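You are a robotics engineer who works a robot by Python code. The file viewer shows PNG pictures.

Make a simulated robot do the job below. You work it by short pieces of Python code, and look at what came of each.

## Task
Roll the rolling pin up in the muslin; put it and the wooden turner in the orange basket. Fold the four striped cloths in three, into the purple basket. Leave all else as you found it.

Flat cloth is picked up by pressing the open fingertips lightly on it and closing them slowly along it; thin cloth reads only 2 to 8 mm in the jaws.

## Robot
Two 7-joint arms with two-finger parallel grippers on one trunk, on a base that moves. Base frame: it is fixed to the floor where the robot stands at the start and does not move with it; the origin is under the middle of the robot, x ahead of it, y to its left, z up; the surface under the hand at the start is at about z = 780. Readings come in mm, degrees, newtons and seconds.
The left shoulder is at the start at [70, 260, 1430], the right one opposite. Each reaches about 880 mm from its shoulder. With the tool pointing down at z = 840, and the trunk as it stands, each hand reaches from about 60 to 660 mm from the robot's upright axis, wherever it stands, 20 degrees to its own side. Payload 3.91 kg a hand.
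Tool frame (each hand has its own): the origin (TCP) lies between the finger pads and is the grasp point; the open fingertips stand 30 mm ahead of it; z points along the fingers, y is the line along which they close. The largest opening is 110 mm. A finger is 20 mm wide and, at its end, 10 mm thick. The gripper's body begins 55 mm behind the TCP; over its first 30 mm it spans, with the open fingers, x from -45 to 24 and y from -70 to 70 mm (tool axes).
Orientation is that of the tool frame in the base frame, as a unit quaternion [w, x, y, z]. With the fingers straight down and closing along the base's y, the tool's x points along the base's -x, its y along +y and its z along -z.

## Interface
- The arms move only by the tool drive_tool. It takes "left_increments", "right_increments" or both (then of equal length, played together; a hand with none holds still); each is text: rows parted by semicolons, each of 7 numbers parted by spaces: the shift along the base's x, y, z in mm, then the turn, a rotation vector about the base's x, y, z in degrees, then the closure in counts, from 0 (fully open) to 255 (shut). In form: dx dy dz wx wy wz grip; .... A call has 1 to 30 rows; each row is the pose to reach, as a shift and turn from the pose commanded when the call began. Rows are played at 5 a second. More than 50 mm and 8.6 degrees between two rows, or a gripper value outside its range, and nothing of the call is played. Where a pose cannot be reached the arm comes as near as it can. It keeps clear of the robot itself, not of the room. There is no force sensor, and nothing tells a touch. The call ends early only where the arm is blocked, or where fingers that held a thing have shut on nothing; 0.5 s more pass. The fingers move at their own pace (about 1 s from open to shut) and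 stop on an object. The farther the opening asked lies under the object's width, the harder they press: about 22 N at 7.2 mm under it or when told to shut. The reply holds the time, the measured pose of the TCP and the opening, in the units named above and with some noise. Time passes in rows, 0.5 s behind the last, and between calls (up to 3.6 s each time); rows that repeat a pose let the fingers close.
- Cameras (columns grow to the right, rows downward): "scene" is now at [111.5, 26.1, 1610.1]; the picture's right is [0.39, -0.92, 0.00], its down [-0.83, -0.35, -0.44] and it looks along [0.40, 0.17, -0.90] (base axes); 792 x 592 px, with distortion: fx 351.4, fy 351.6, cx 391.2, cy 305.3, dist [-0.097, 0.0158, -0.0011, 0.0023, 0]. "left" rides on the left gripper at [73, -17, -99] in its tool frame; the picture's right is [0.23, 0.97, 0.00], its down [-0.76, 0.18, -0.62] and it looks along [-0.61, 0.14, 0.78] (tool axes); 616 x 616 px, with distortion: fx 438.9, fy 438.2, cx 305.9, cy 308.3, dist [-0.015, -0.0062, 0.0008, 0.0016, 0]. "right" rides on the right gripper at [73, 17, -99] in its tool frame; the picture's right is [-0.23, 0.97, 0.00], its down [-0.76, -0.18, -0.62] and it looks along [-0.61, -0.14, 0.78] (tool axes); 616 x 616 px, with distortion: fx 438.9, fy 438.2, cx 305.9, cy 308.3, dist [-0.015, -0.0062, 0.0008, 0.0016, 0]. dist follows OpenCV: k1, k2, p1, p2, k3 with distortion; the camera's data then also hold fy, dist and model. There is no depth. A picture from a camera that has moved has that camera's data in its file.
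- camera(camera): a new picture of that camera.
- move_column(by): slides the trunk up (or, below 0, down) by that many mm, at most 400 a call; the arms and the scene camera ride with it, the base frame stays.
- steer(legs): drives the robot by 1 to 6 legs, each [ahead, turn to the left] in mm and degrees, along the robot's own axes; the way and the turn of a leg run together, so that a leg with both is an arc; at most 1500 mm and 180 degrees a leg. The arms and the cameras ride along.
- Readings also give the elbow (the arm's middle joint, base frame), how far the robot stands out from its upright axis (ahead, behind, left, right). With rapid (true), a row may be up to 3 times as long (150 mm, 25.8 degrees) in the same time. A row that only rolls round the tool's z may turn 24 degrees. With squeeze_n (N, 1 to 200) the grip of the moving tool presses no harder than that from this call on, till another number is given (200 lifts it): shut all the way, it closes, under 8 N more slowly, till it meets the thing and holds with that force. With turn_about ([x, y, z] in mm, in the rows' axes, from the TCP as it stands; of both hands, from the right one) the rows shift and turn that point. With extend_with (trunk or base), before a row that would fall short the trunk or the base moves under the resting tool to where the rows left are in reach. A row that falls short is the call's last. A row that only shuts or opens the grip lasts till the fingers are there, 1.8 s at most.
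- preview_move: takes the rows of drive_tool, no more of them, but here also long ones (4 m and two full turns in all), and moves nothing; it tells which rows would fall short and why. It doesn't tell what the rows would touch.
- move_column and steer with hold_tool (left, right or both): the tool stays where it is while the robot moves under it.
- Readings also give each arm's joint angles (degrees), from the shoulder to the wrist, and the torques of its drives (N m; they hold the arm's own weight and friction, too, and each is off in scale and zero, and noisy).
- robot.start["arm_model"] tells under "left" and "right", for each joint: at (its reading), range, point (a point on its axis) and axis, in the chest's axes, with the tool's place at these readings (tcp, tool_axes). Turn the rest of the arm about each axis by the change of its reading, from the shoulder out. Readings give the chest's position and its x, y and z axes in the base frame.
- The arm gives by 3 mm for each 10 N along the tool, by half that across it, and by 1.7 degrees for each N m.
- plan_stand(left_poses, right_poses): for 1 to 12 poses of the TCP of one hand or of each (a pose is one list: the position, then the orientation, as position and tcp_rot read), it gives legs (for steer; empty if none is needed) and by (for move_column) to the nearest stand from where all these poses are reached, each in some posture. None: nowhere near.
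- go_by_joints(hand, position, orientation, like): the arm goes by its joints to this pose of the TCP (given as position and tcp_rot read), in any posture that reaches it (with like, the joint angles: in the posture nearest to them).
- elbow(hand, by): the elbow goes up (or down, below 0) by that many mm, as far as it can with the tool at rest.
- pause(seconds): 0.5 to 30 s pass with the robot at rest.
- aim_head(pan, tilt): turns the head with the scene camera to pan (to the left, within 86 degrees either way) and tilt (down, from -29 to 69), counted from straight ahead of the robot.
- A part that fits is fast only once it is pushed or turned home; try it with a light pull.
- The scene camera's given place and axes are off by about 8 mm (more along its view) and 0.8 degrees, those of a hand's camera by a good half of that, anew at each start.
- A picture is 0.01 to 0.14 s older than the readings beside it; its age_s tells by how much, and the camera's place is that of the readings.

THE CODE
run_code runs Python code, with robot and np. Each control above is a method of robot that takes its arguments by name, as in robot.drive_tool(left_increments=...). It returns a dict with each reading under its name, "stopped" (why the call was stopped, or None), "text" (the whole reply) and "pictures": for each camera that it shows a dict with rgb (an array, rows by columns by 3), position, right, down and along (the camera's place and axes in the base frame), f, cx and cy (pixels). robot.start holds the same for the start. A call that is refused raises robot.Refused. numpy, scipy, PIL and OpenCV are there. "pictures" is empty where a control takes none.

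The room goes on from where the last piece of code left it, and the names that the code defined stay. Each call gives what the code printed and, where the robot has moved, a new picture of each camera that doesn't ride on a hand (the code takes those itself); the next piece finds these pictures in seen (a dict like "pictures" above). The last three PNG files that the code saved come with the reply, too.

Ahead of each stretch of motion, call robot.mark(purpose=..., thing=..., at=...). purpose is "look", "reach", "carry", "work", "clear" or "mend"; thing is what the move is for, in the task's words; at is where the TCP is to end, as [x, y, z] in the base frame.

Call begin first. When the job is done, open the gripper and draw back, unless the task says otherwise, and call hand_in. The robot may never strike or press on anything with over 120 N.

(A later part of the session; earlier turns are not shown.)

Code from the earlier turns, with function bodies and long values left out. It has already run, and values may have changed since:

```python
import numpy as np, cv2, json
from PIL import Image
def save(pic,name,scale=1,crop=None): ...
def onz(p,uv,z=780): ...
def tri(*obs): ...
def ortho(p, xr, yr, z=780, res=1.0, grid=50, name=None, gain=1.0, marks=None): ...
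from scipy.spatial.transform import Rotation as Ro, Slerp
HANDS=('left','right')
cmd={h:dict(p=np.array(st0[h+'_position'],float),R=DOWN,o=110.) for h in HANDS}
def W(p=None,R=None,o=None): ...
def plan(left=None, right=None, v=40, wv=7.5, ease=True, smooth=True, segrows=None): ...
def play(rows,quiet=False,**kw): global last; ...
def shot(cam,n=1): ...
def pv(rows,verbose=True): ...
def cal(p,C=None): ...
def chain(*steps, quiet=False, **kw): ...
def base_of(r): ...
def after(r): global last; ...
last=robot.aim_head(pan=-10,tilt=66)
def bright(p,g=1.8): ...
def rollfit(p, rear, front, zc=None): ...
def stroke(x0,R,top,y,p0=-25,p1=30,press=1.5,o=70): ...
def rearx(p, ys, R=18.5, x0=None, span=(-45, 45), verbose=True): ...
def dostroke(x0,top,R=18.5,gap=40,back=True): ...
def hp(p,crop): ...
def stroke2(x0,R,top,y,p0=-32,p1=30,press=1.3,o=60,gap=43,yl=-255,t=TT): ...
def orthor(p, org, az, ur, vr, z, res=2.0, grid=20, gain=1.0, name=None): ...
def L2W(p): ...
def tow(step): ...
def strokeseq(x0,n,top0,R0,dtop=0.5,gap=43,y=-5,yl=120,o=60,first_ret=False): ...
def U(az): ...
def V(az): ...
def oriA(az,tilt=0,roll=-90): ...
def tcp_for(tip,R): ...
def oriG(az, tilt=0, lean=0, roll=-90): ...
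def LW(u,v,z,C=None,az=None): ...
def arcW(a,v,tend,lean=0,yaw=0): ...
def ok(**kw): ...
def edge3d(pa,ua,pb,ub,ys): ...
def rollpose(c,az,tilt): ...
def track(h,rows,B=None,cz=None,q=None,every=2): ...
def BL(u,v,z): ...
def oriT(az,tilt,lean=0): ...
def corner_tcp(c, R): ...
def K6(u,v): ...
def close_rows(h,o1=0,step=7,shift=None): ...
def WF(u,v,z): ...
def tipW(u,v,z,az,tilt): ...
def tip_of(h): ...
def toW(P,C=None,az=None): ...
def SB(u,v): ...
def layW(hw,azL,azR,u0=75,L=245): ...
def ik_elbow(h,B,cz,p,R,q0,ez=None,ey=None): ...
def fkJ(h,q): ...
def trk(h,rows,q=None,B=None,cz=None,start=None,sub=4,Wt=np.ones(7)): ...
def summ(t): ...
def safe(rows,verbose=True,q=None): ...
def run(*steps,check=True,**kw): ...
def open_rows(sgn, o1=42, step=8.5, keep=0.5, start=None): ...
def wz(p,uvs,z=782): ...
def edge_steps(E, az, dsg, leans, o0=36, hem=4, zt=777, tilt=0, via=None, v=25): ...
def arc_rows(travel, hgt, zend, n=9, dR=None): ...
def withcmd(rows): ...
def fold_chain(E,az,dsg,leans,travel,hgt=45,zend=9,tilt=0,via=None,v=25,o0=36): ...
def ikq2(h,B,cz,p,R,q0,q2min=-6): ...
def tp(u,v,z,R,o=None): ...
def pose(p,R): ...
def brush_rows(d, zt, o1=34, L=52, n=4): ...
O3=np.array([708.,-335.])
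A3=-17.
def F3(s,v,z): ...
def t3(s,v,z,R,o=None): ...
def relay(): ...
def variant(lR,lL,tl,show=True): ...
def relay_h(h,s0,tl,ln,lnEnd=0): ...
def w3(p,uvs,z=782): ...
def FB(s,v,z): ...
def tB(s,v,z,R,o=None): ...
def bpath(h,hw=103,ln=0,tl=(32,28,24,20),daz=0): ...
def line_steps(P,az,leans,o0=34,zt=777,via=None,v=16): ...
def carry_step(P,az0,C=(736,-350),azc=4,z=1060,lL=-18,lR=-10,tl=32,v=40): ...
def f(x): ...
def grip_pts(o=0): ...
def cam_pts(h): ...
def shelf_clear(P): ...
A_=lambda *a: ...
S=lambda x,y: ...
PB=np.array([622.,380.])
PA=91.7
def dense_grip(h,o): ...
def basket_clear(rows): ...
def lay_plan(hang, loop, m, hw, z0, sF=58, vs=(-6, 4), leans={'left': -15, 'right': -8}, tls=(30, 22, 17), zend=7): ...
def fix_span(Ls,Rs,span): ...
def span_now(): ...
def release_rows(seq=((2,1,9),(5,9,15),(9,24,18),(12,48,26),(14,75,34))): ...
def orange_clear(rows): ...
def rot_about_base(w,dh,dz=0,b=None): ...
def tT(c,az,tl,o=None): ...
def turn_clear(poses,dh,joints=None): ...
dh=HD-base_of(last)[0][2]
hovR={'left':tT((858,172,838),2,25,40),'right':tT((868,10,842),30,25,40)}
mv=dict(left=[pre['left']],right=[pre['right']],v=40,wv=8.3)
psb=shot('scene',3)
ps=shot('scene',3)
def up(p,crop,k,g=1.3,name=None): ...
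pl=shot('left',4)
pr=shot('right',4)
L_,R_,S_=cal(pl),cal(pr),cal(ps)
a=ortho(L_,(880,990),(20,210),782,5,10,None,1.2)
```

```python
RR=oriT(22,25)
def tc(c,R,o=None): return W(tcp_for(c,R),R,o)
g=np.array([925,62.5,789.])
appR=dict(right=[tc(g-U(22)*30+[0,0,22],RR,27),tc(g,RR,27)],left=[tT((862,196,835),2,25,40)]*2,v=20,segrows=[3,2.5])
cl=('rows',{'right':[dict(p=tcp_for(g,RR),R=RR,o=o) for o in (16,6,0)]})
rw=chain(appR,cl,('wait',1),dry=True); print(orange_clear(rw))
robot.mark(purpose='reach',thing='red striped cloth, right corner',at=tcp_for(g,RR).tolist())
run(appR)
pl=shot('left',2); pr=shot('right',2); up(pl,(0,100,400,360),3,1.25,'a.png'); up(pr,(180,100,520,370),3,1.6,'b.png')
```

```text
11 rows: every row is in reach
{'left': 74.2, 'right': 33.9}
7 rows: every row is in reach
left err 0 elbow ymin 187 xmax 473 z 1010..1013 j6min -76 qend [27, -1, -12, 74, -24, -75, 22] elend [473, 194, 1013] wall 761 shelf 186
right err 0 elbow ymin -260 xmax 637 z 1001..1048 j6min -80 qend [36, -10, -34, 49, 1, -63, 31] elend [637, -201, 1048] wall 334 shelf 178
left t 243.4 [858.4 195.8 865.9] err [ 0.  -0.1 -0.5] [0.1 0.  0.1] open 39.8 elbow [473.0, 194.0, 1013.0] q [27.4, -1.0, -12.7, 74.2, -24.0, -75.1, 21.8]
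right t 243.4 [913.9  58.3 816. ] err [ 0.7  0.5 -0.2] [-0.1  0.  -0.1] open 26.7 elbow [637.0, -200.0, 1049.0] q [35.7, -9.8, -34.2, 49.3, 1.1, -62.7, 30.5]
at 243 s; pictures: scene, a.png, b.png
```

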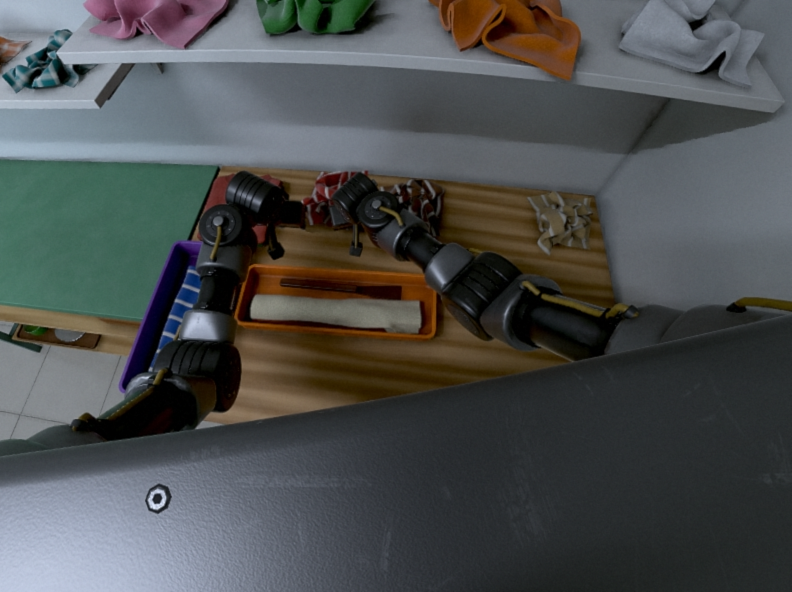

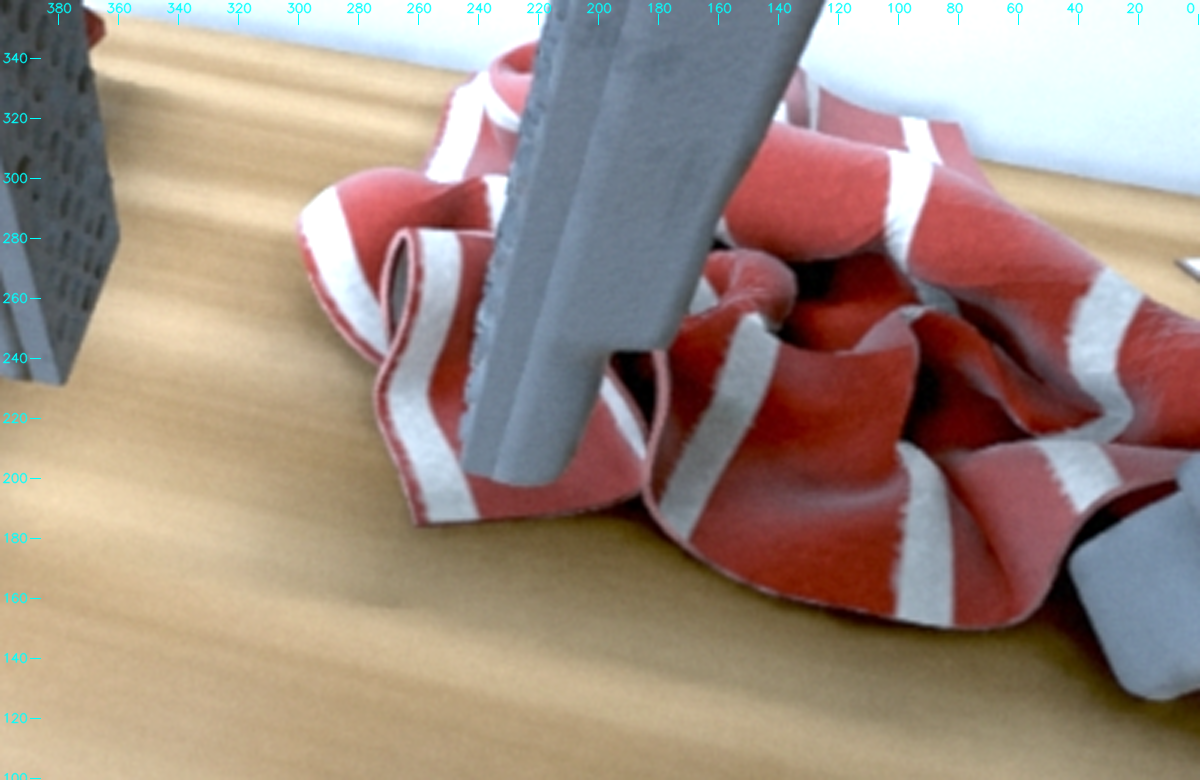

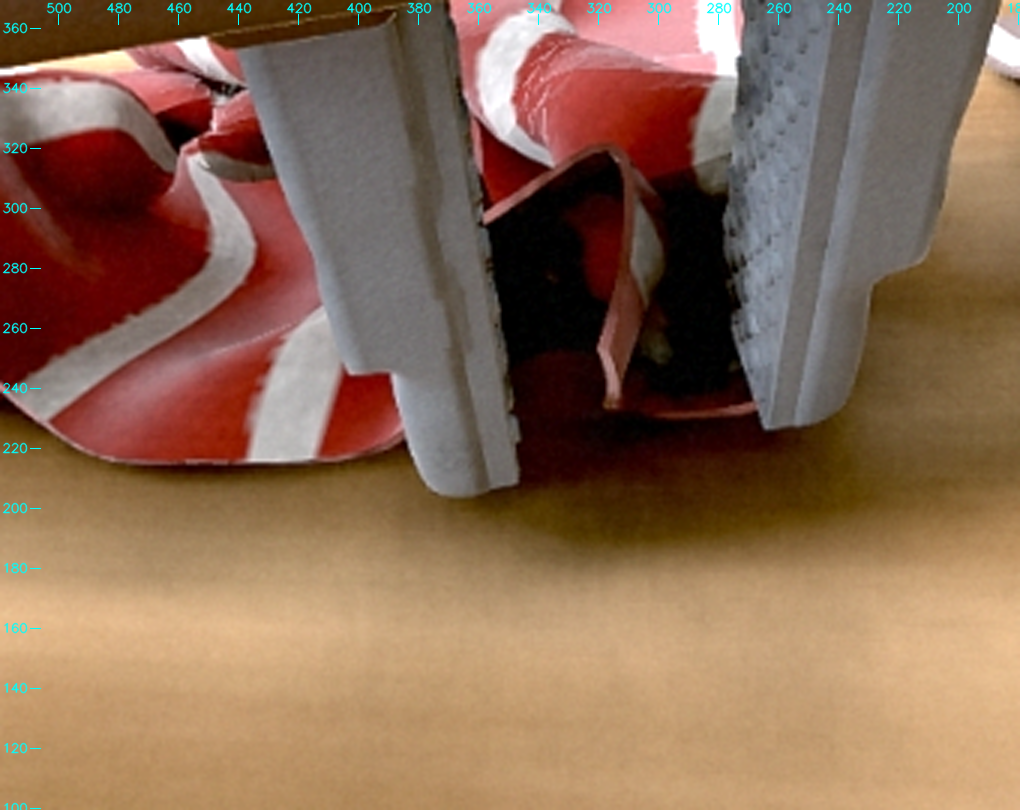

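```python
g2=g+U(22)*4
robot.mark(purpose='reach',thing='red striped cloth, right corner',at=tcp_for(g2,RR).tolist())
try: r=play({'right':[dict(p=tcp_for(g2,RR),R=RR,o=o) for o in (20,10,0,0)]})
except RuntimeError as e: print(e)
pr=shot('right',2); up(pr,(180,100,520,370),3,1.6,'b.png')
```

```text
right t 245.0 [917.5  59.9 815.7] err [ 0.5  0.7 -0.5] [-0.1  0.  -0.1] open 2.0 elbow [640.0, -197.0, 1052.0] q [36.4, -10.2, -33.9, 47.6, 1.0, -61.9, 30.5]
at 245 s; pictures: scene, b.png
```

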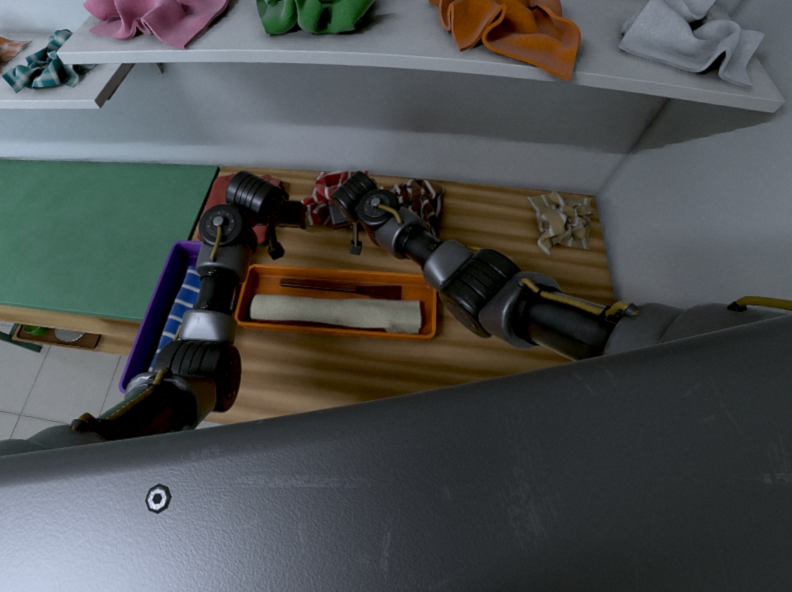

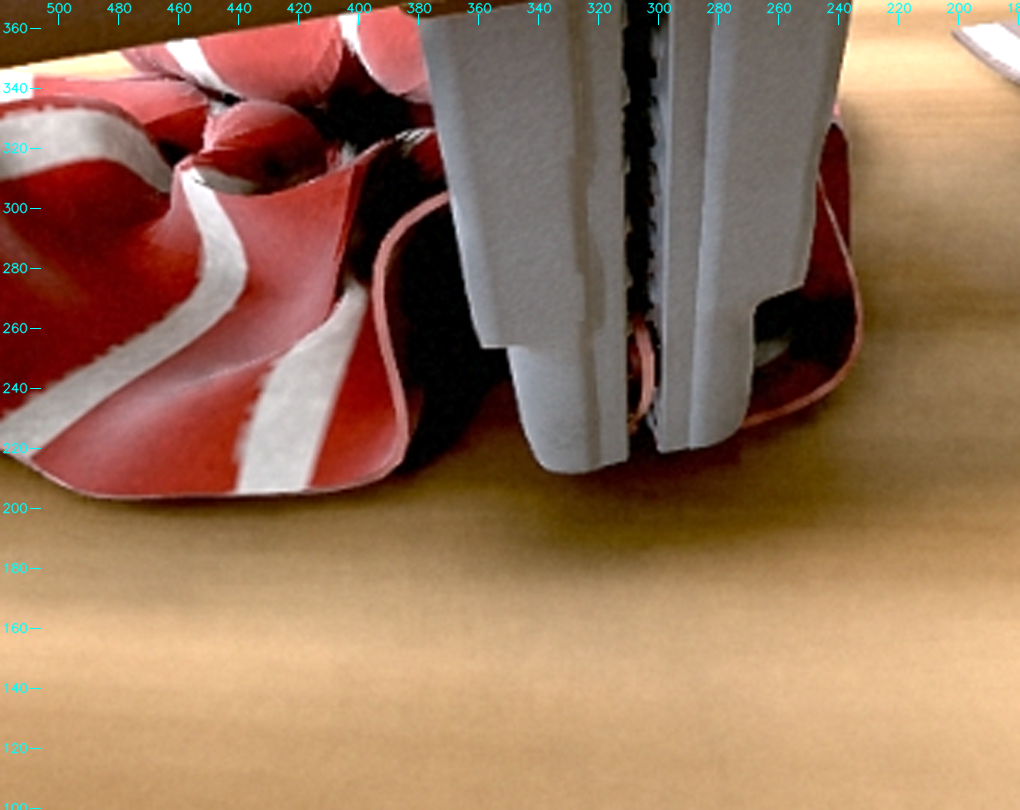

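```python
dr=dict(right=[tc((895,35,808),RR),tc((872,-32,812),oriT(24,25))],v=25)
robot.mark(purpose='work',thing='red striped cloth, open its near edge',at=dr['right'][-1]['p'].tolist())
run(dr)
ps=shot('scene',3); pl=shot('left',3); pr=shot('right',2); up(pl,(0,60,400,360),3,1.25,'a.png'); up(pr,(180,60,616,370),2.6,1.6,'b.png')
ortho(cal(pl),(850,990),(40,220),782,5,10,'c.png',1.2);
```

```text
6 rows: every row is in reach
right err 0 elbow ymin -298 xmax 632 z 985..1041 j6min -78 qend [19, 1, -30, 85, -3, -78, 27] elend [577, -298, 985] wall 297 shelf 206
right t 246.6 [860.1 -37.7 838.7] err [-0.3 -0.5 -0.5] [ 0.  -0.  -0.1] open 2.0 elbow [576.0, -298.0, 985.0] q [19.0, 1.3, -29.8, 84.7, -2.1, -77.6, 26.4]
at 247 s; pictures: scene, a.png, b.png, c.png
```

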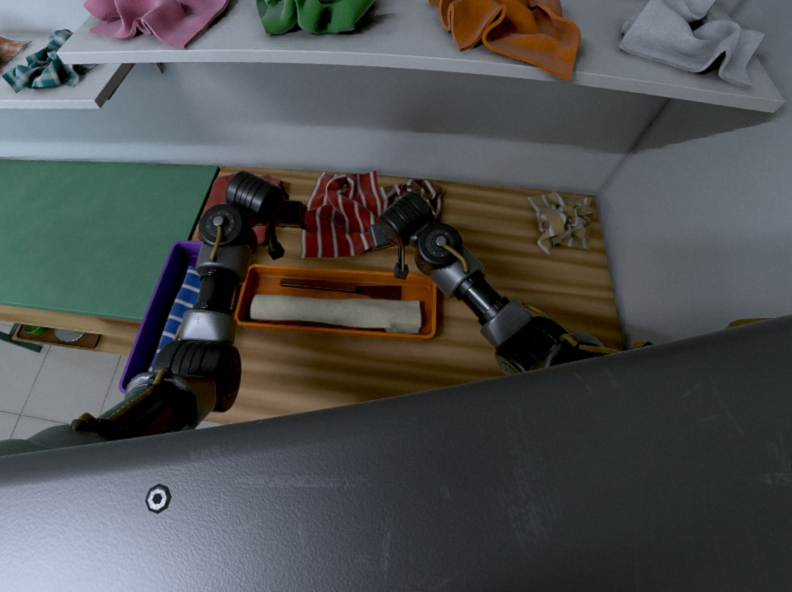

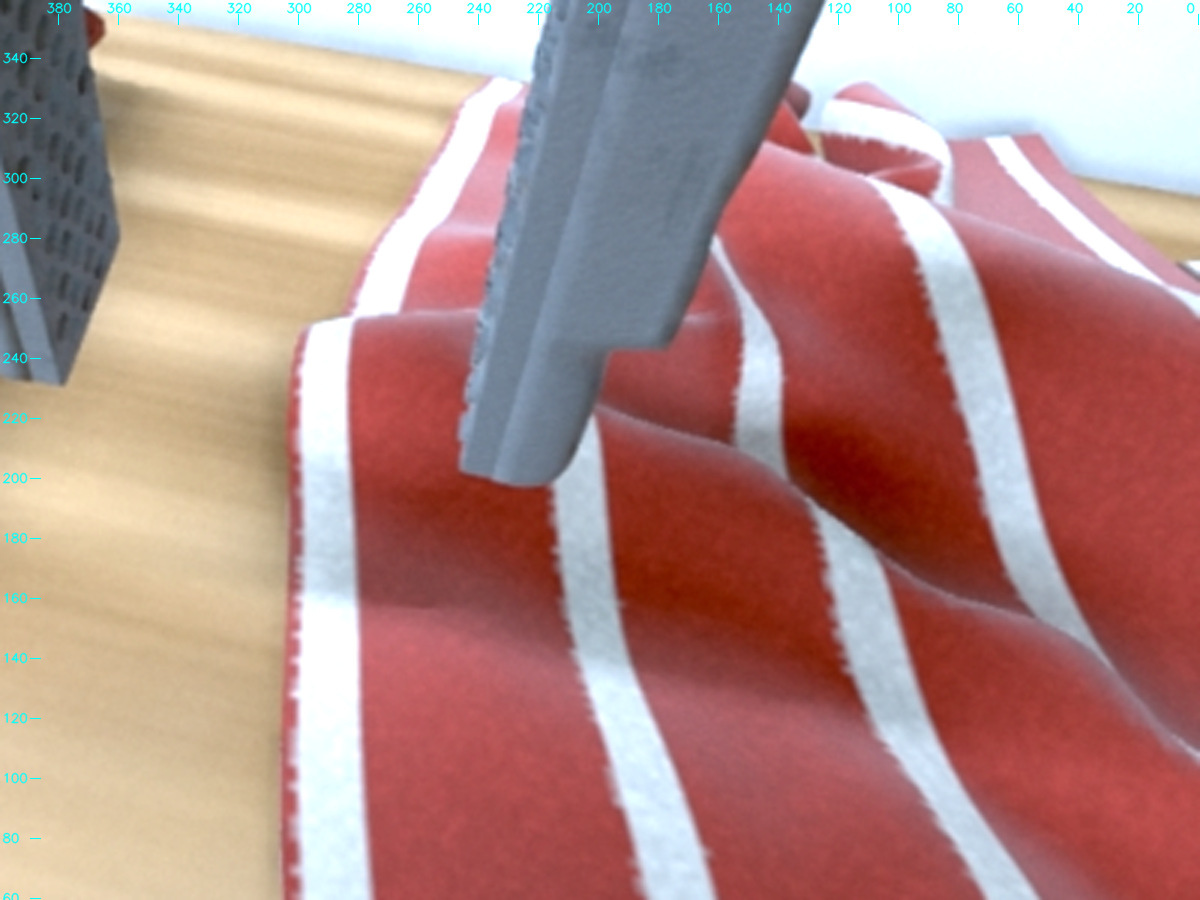

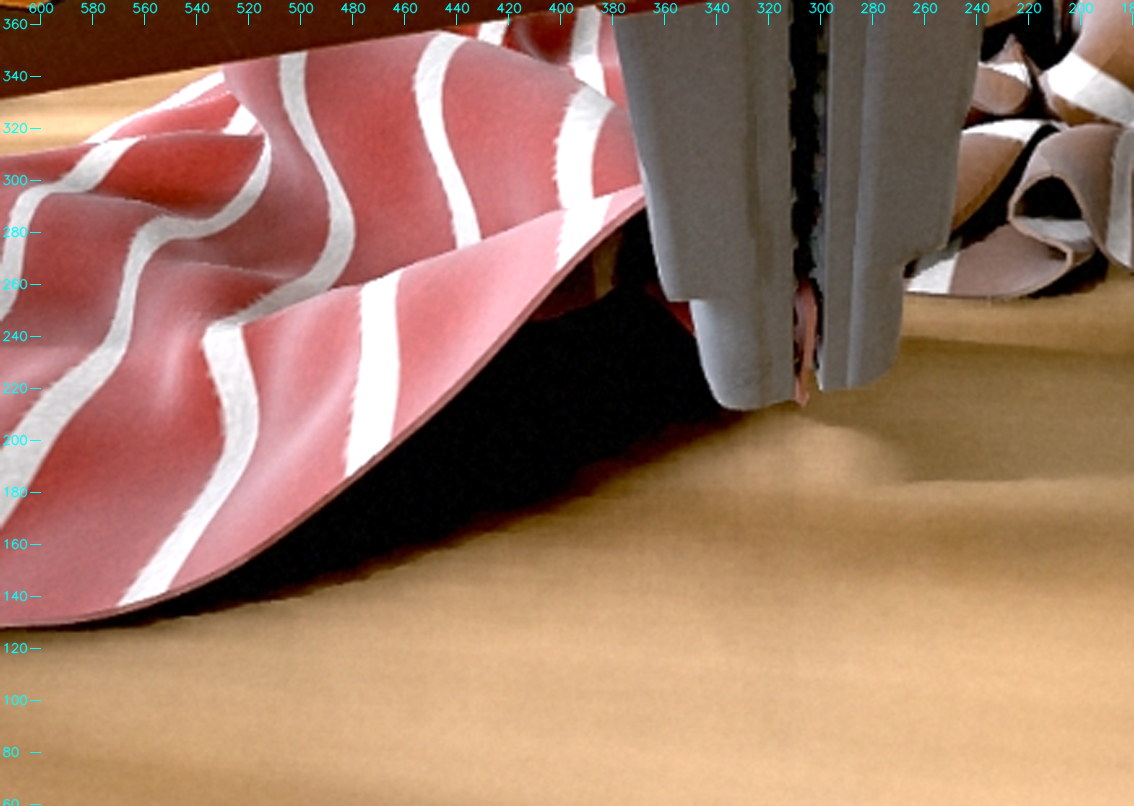

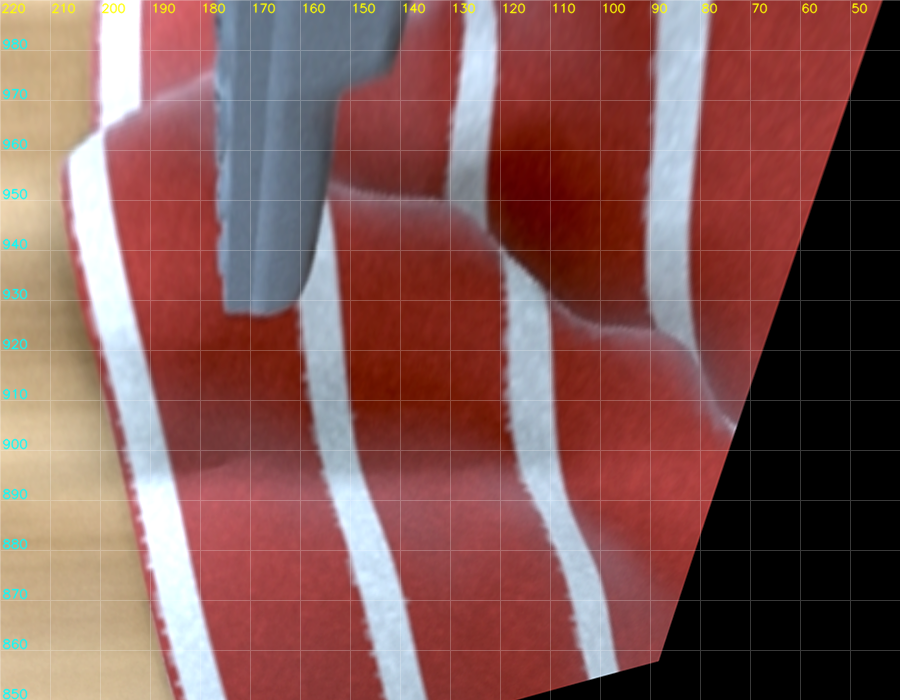

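```python
a=ortho(cal(ps),(760,1120),(-100,260),782,2.5,20,None,1.6); c=ortho(cal(pl),(780,900),(100,220),782,7.5,10,None,1.2)
Image.fromarray(np.hstack([a,c[:,:600]])).save('a.png'); up(pl,(0,0,616,380),1.6,1.25,'b.png');
```

```text
at 247 s; pictures: a.png, b.png
```

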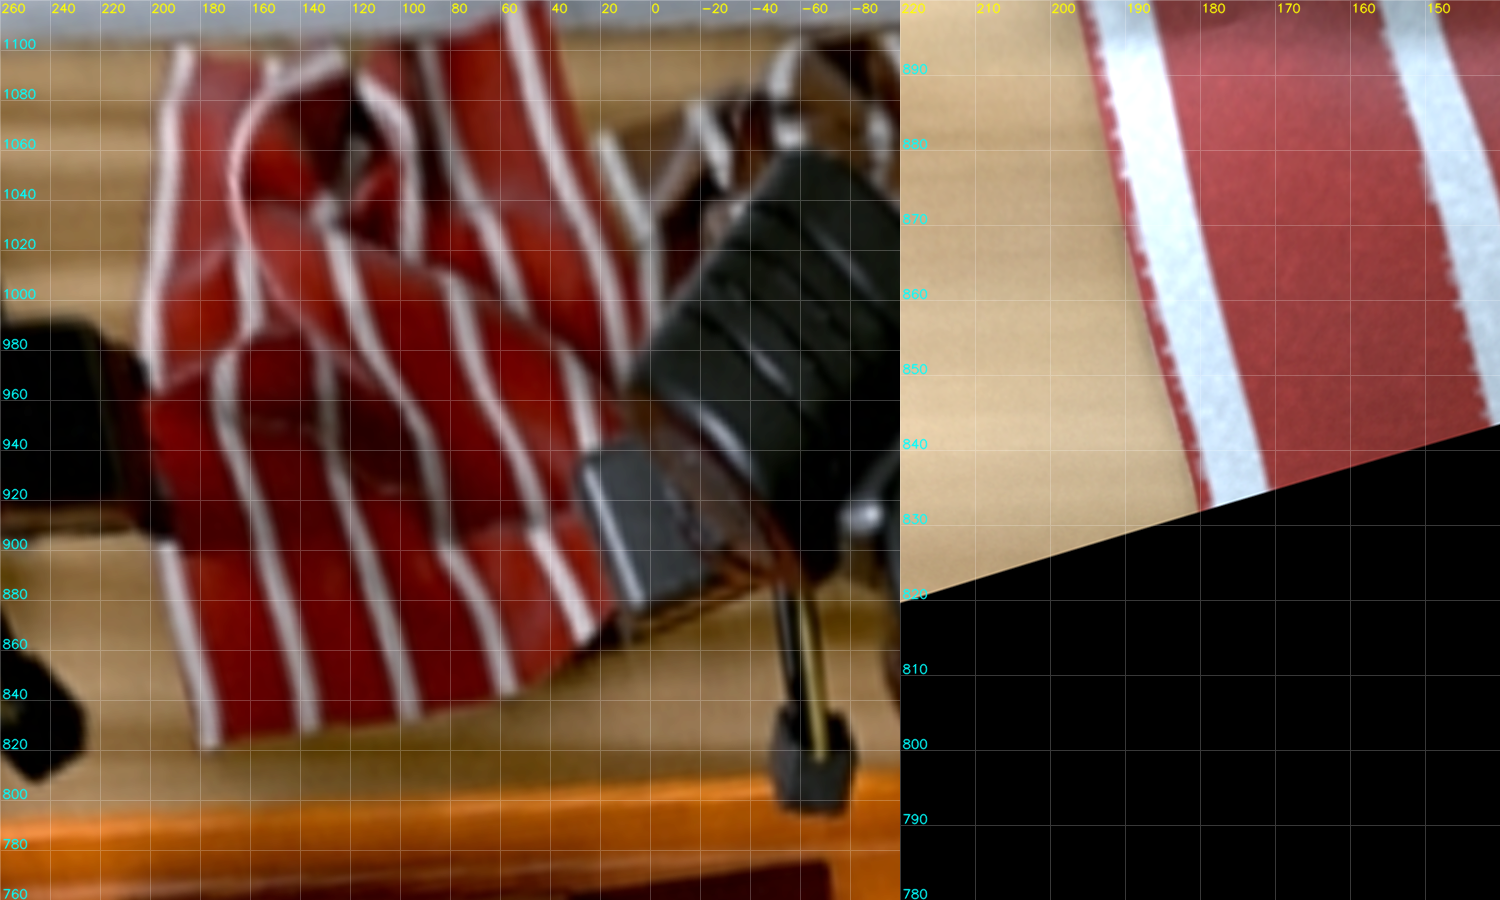

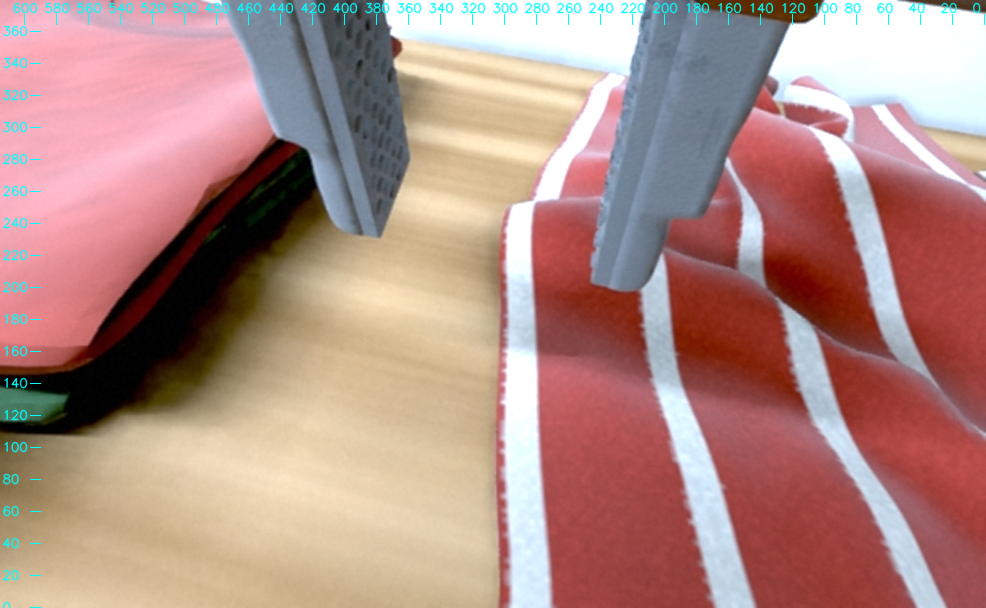

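```python
def corner_steps(h,c,az,tl,o0=40,zt=777.3,via=(),v=22,shift=None):
    R=oriT(az,tl); p=corner_tcp([c[0],c[1],zt],R); n=int(np.ceil(o0/7.0)); shift=np.zeros(3) if shift is None else np.array(shift,float)
    return [dict(v=v,wv=8.3,**{h:list(via)+[W(p+[0,0,14],R,o0),W(p,R,o0)]}),('rows',{h:[dict(p=p+shift*i/n,R=R,o=o0*(1-i/n)) for i in range(1,n+1)]}),('wait',2)]
st=corner_steps('left',(832,154.5),10,12,shift=-V(10)*6)
rw=chain(*st,dry=True); print(orange_clear(rw)); assert orange_clear(rw)['left']>12
robot.mark(purpose='reach',thing='red striped cloth, left corner',at=rw['left'][-1]['p'].tolist())
try: r=run(*st)
except RuntimeError as e: print(e)
pl=shot('left',2); up(pl,(0,0,616,380),1.6,1.25,'b.png');
```

```text
13 rows: every row is in reach
{'left': 38.9}
13 rows: every row is in reach
left err 0 elbow ymin 170 xmax 491 z 1011..1021 j6min -82 qend [29, -5, -20, 62, -16, -79, 28] elend [491, 170, 1021] wall 730 shelf 189
left t 250.4 [836.9 149.7 812.7] err [0.4 0.5 4. ] [0.1 0.1 0.2] open 3.0 elbow [492.0, 169.0, 1022.0] q [29.6, -4.9, -19.4, 62.2, -15.9, -79.8, 28.1]
at 250 s; pictures: scene, b.png
```

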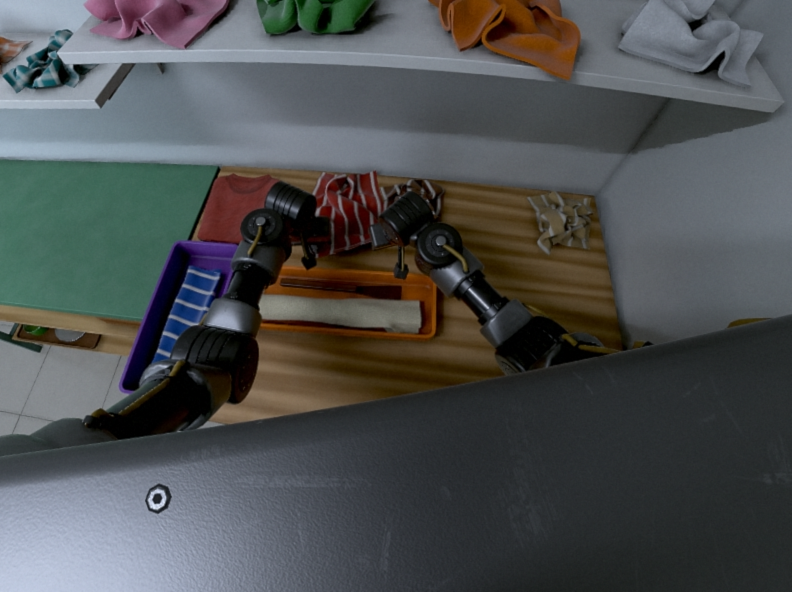

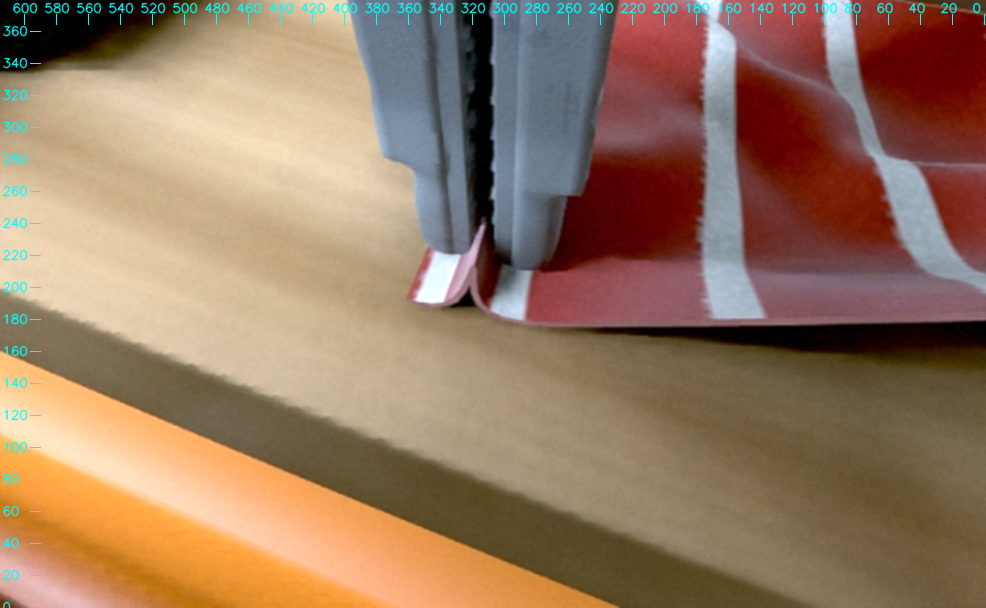

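```python
lift=dict(left=[tT((836,146,815),9,15),tT((838,140,900),4,32),tT((830,138,1010),0,50)],right=[tT((868,-36,830),24,26),tT((858,-43,905),26,35),tT((845,-47,1010),28,50)],v=38)
rw=chain(lift,dry=True); print(safe(rw),orange_clear(rw))
print(turn_clear({h:W(lift[h][-1]['p']+[0,0,95],lift[h][-1]['R']) for h in HANDS},-40))
print([round(float(np.linalg.norm(a['p']+a['R'].apply([10,0,30])-b_['p']-b_['R'].apply([10,0,30])))) for a,b_ in zip(rw['left'],rw['right'])])
```

```text
8 rows: every row is in reach
left err 0 elbow ymin 168 xmax 487 z 983..1019 j6min -84 qend [18, -2, -16, 114, -23, -81, 24] elend [419, 171, 983] wall 722 shelf 175
right err 0 elbow ymin -391 xmax 637 z 983..1015 j6min -87 qend [26, 19, -47, 122, 2, -87, 41] elend [637, -391, 1015] wall 202 shelf 159
True {'left': 46.1, 'right': 49.2}
12
[188, 185, 183, 184, 184, 185, 185, 186]
at 250 s; pictures: scene
```

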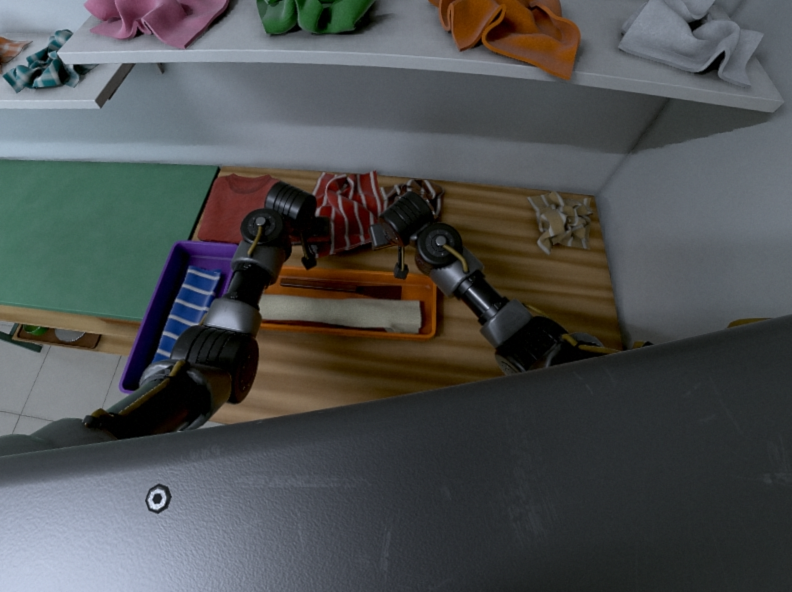

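```python
def after_turn(p,dh):
    b=base_of(last)[0]; c=np.array([b[0],b[1],0]); return (Ro.from_euler('z',dh,degrees=True).apply(np.array(p)-c)+c).round()
for azL,azR,tl,xl in ((0,34,50,808),(0,38,50,808),(-6,38,56,808),(-4,36,44,805),(-4,40,44,805)):
    lift=dict(left=[tT((834,146,815),9,15),tT((822,140,900),3,32),tT((xl,134,1005),azL,tl)],right=[tT((868,-36,830),26,26),tT((856,-41,905),32,35),tT((842,-47,1005),azR,tl)],v=38)
    rw=plan(**lift); t={h:trk(h,rw[h]) for h in HANDS}
    print(azL,azR,tl,pv(rw,False),turn_clear({h:W(lift[h][-1]['p']+[0,0,95],lift[h][-1]['R']) for h in HANDS},-40),after_turn(t['right'][-1]['el'],-40),t['left'][-1]['q'].round(),t['right'][-1]['q'].round())
```

```text
0 34 50 True 23 [ 354. -456.  973.] [ 15.  -0. -17. 118. -23. -81.  25.] [ 13.   6. -26. 123.  -9. -83.  22.]
0 38 50 True 23 [ 359. -355.  971.] [ 15.  -0. -17. 118. -23. -81.  25.] [  8. -10.  -8. 123. -17. -83.   4.]
-6 38 56 True 26 [ 331. -404.  962.] [ 10. -11.  -0. 118. -41. -72.  18.] [  7.  -1. -14. 123. -19. -74.  15.]
-4 36 44 True 15 [ 378. -385.  975.] [ 14. -16.  -1. 116. -30. -90.   7.] [ 12.  -7. -14. 121. -13. -91.   8.]
-4 40 44 True 15 [ 387. -332.  983.] [ 14. -16.  -1. 116. -30. -90.   7.] [ 11. -16.  -4. 121. -17. -91.  -4.]
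at 250 s; pictures: scene
```

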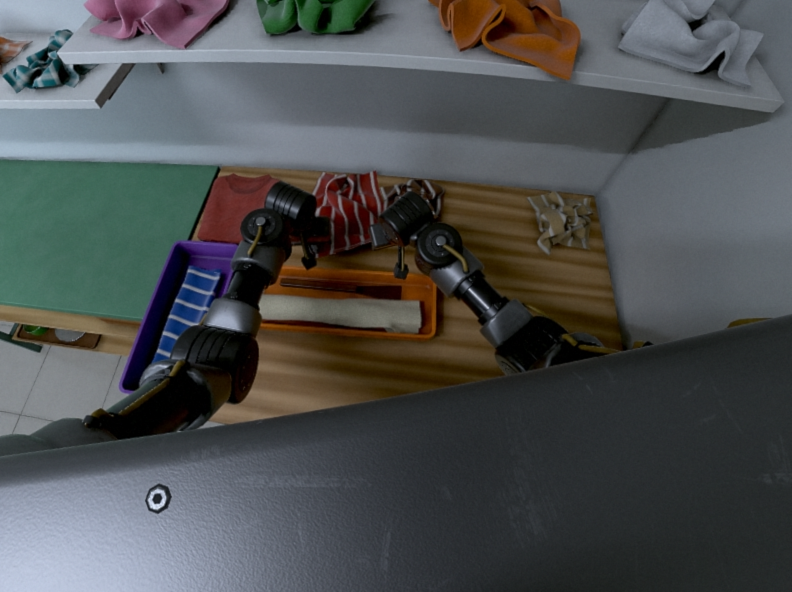

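```python
lift=dict(left=[tT((834,146,815),9,15),tT((820,140,900),3,34),tT((806,133,1002),-2,55)],right=[tT((868,-36,830),26,26),tT((852,-41,905),32,37),tT((834,-49,1002),36,55)],v=38)
robot.mark(purpose='carry',thing='red striped cloth, lift it open',at=(lift['left'][-1]['p']+[0,0,95]).tolist())
run(lift)
print(turn_clear({h:W(cmd[h]['p']+[0,0,95],cmd[h]['R']) for h in HANDS},-40),after_turn(last['right_elbow'],-40),last['left_elbow'])
assert last['left_elbow'][0]<740
after(robot.move_column(by=95))
ps=shot('scene',2); pl=shot('left'); pr=shot('right'); save(bright(ps,1.5),'a.png',3,(220,120,520,340))
Image.fromarray(np.hstack([bright(pl,1.2)[::-1,::-1],bright(pr,1.3)[::-1,::-1]])).save('c.png')
```

```text
8 rows: every row is in reach
left err 0 elbow ymin 168 xmax 486 z 974..1019 j6min -84 qend [14, 6, -22, 119, -19, -73, 28] elend [379, 209, 974] wall 725 shelf 185
right err 0 elbow ymin -387 xmax 577 z 972..986 j6min -81 qend [13, 14, -34, 124, -1, -75, 24] elend [564, -387, 979] wall 208 shelf 169
left t 252.5 [ 786.7  134.  1027.2] err [-0.5  0.3 -0.2] [ 0.   0.3 -0.1] open 2.9 elbow [381.0, 208.0, 974.0] q [13.6, 6.0, -21.9, 119.1, -20.9, -73.6, 29.0]
right t 252.5 [ 818.5  -59.5 1027.3] err [-0.3  0.6 -0.1] [-0.1 -0.   0. ] open 2.0 elbow [571.0, -391.1, 981.0] q [14.1, 14.9, -35.3, 124.6, -0.7, -75.6, 25.4]
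32 [ 333. -509.  981.] [381.0, 208.0, 974.0]
None base [ 291.5 -123.3   17.8] 1429.0 [291.7, -123.5, 17.8] out [580.0, 280.0, 360.0, 410.0]
left t 254.3 [ 787.3  133.7 1121.3] err [0. 0. 0.] [0. 0. 0.] open 2.9 elbow [381.0, 213.0, 1070.0] q [13.9, 6.7, -22.7, 119.1, -20.4, -73.4, 29.7]
right t 254.3 [ 819.9  -59.8 1121. ] err [0. 0. 0.] [0. 0. 0.] open 2.0 elbow [570.0, -390.0, 1076.0] q [14.0, 14.7, -34.8, 124.4, -1.3, -75.6, 25.5]
at 255 s; pictures: scene, a.png, c.png
```

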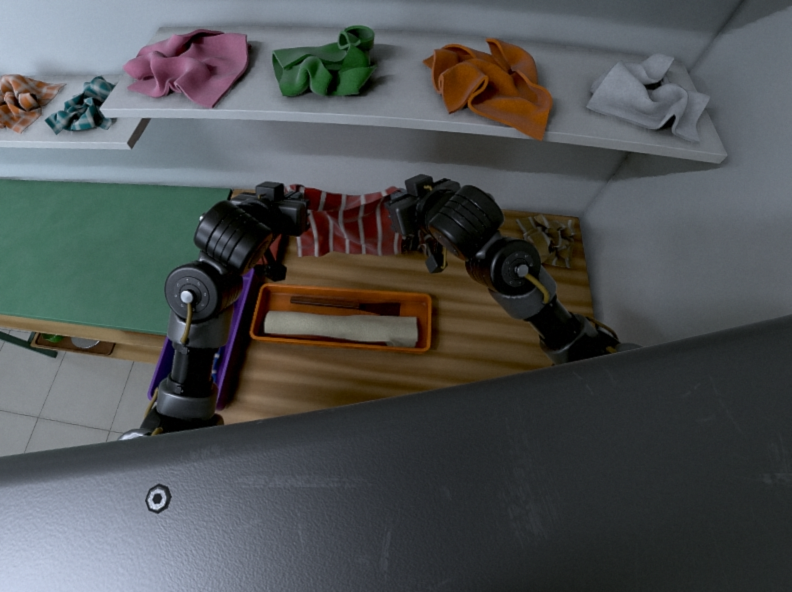

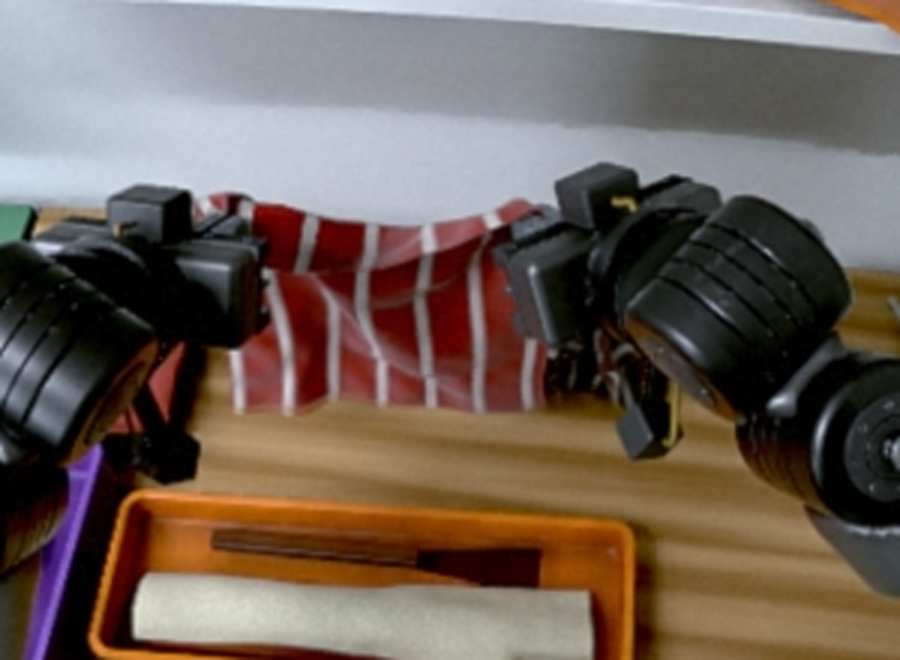

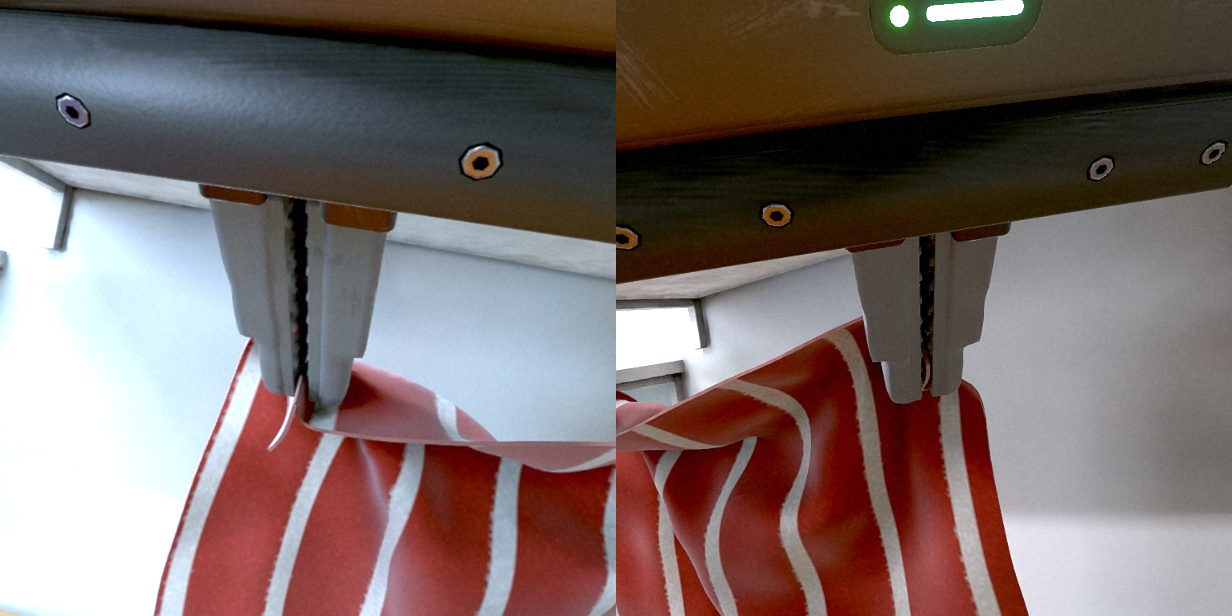

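```python
robot.mark(purpose='carry',thing='red striped cloth to the free table',at=after_turn(cmd['left']['p'],-40).tolist())
after(robot.steer(legs=[[0,-40]]))
ps=shot('scene',3); save(bright(ps,1.6),'a.png',3,(220,120,520,340))
print([toW(tip_of(h),O3,A3).round() for h in HANDS])
```

```text
None base [ 291.3 -123.2  -22.4] 1429.0 [293.4, -120.1, -22.3] out [580.0, 280.0, 360.0, 410.0]
left t 257.8 [ 835.8 -247.3 1121.9] err [0. 0. 0.] [0. 0. 0.] open 2.9 elbow [576.0, 74.1, 1070.0] q [13.9, 6.6, -22.6, 119.2, -20.6, -73.5, 29.7]
right t 257.8 [ 735.6 -415.2 1121.7] err [0. 0. 0.] [0. 0. 0.] open 2.0 elbow [332.0, -508.0, 1076.0] q [14.1, 14.8, -35.1, 124.5, -1.1, -75.7, 25.6]
[array([ 114.,  113., 1096.]), array([  68.,  -65., 1096.])]
at 258 s; pictures: scene, a.png
```

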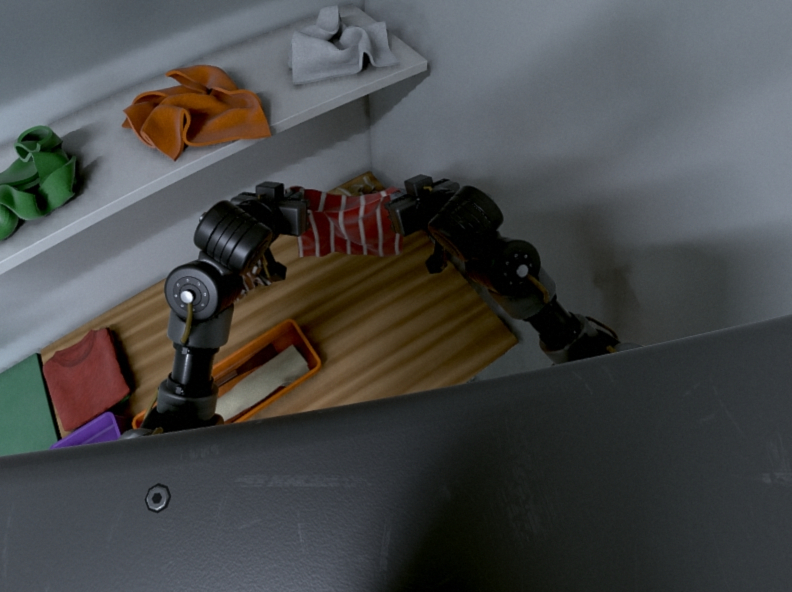

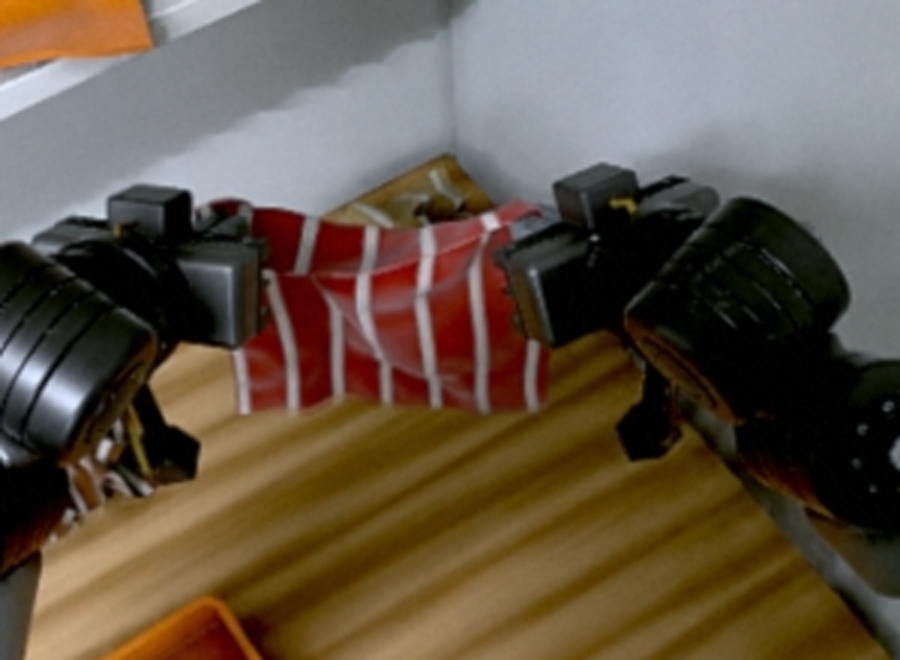

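```python
S_=cal(ps)
for z in (790,810,830,850):
    P=toW(onz(S_,np.array([(220+238/3,120+413/3),(220+390/3,120+404/3),(220+547/3,120+410/3)]),z),O3,A3); print(z,P.round().tolist(),np.linalg.norm(P[0]-P[2]).round())
def layflat(sF,Lh,span,v0=-12,azL=(-40,-40),azR=(-6,-3),az=A3):
    # sF: s of the fingertips at touch-down; Lh: hanging length
    pts=[(sF+4,780+Lh+16,54,0),(sF-10,780+Lh-4,53,.05),(sF-42,780+Lh-32,50,.15),(sF-Lh*0.45,780+Lh*0.58,43,.5),(sF-Lh*0.8,780+Lh*0.22+4,35,.85),(sF-Lh+2,791,30,1)]
    out={}
    for h,sg,aa in (('left',1,azL),('right',-1,azR)):
        out[h]=[tT(LW(s,v0+sg*span/2,z,O3,az),aa[0]+(aa[1]-aa[0])*f,t) for s,z,t,f in pts]
    return out
lf=layflat(150,285,186)
rw=chain(dict(v=32,**lf),dry=True); print(safe(rw),orange_clear(rw))
```

```text
790 [[206.0, 166.0, 790.0], [177.0, 30.0, 790.0], [132.0, -104.0, 790.0]] 280.0
810 [[192.0, 163.0, 810.0], [164.0, 31.0, 810.0], [120.0, -100.0, 810.0]] 273.0
830 [[178.0, 160.0, 830.0], [151.0, 32.0, 830.0], [108.0, -96.0, 830.0]] 266.0
850 [[165.0, 158.0, 850.0], [138.0, 32.0, 850.0], [96.0, -92.0, 850.0]] 259.0
17 rows: every row is in reach
left err 0 elbow ymin 66 xmax 631 z 1062..1093 j6min -73 qend [9, 16, -82, 94, 36, -62, 32] elend [540, 136, 1062] wall 398 shelf 118
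right err 0 elbow ymin -461 xmax 383 z 1055..1076 j6min -74 qend [-16, 16, -31, 102, 6, -51, 11] elend [153, -440, 1067] wall 112 shelf 214
True {'left': 31.8, 'right': 202.1}
at 259 s; pictures: scene
```

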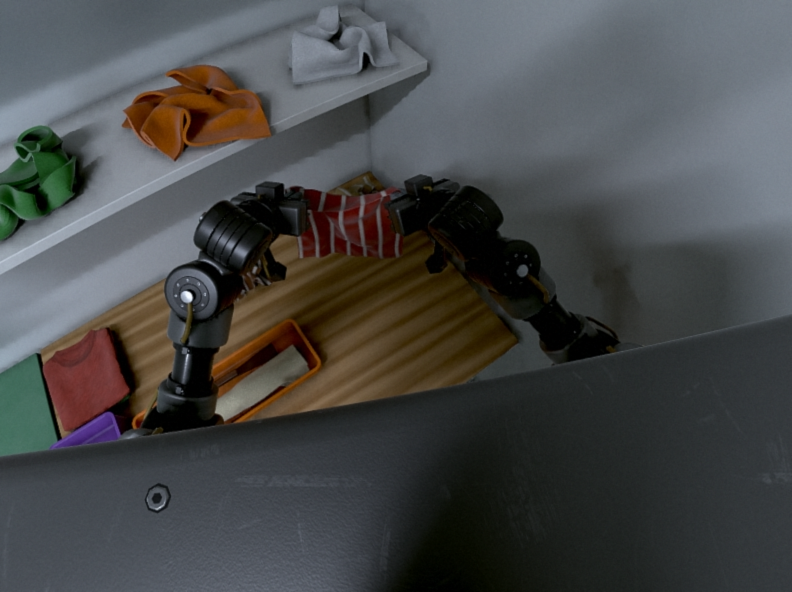

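```python
def layflat(s0,span,v0=-12,azL=(-40,-38),azR=(-6,-3),az=A3,dz=0,L=253):
    pts=[(s0,1052+dz,55,0),(s0-8,1020+dz,54,.05),(s0-80,955+dz*.7,48,.3),(s0-160,882+dz*.4,40,.6),(s0-L+28,822,34,.9),(s0-L,790,30,1)]
    return {h:[tT(LW(s,v0+sg*span/2,z,O3,az),aa[0]+(aa[1]-aa[0])*f,t) for s,z,t,f in pts] for h,sg,aa in (('left',1,azL),('right',-1,azR))}
lf=layflat(135,186)
robot.mark(purpose='carry',thing='red striped cloth, lay flat',at=lf['left'][-1]['p'].tolist())
run(dict(v=30,**{h:lf[h][:1] for h in HANDS}),dict(v=32,**{h:lf[h][1:] for h in HANDS}))
ps=shot('scene',3); pl=shot('left'); pr=shot('right')
orthor(ps,O3,A3,(-200,260),(-220,230),782,2,50,1.6,'a.png'); Image.fromarray(np.hstack([bright(pl,1.2)[::-1,::-1],bright(pr,1.3)[::-1,::-1]])).save('c.png')
```

```text
17 rows: every row is in reach
left err 0 elbow ymin 88 xmax 626 z 1054..1090 j6min -72 qend [2, 12, -70, 92, 36, -59, 21] elend [499, 128, 1054] wall 405 shelf 139
right err 0 elbow ymin -495 xmax 346 z 1062..1075 j6min -74 qend [-12, 19, -36, 101, 5, -52, 17] elend [172, -467, 1067] wall 107 shelf 233
left t 263.0 [ 613.8 -219.1  821.3] err [-0.   0.   0.3] [-0.1  0.2 -0.1] open 2.9 elbow [497.0, 129.0, 1054.0] q [2.1, 12.3, -69.3, 92.5, 35.4, -58.6, 20.9]
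right t 263.0 [ 557.7 -400.2  821.2] err [-0.4  0.4  0.2] [-0.1  0.1  0.1] open 2.0 elbow [170.0, -463.0, 1067.0] q [-12.1, 17.9, -35.5, 100.8, 5.3, -52.1, 16.0]
at 263 s; pictures: scene, a.png, c.png
```

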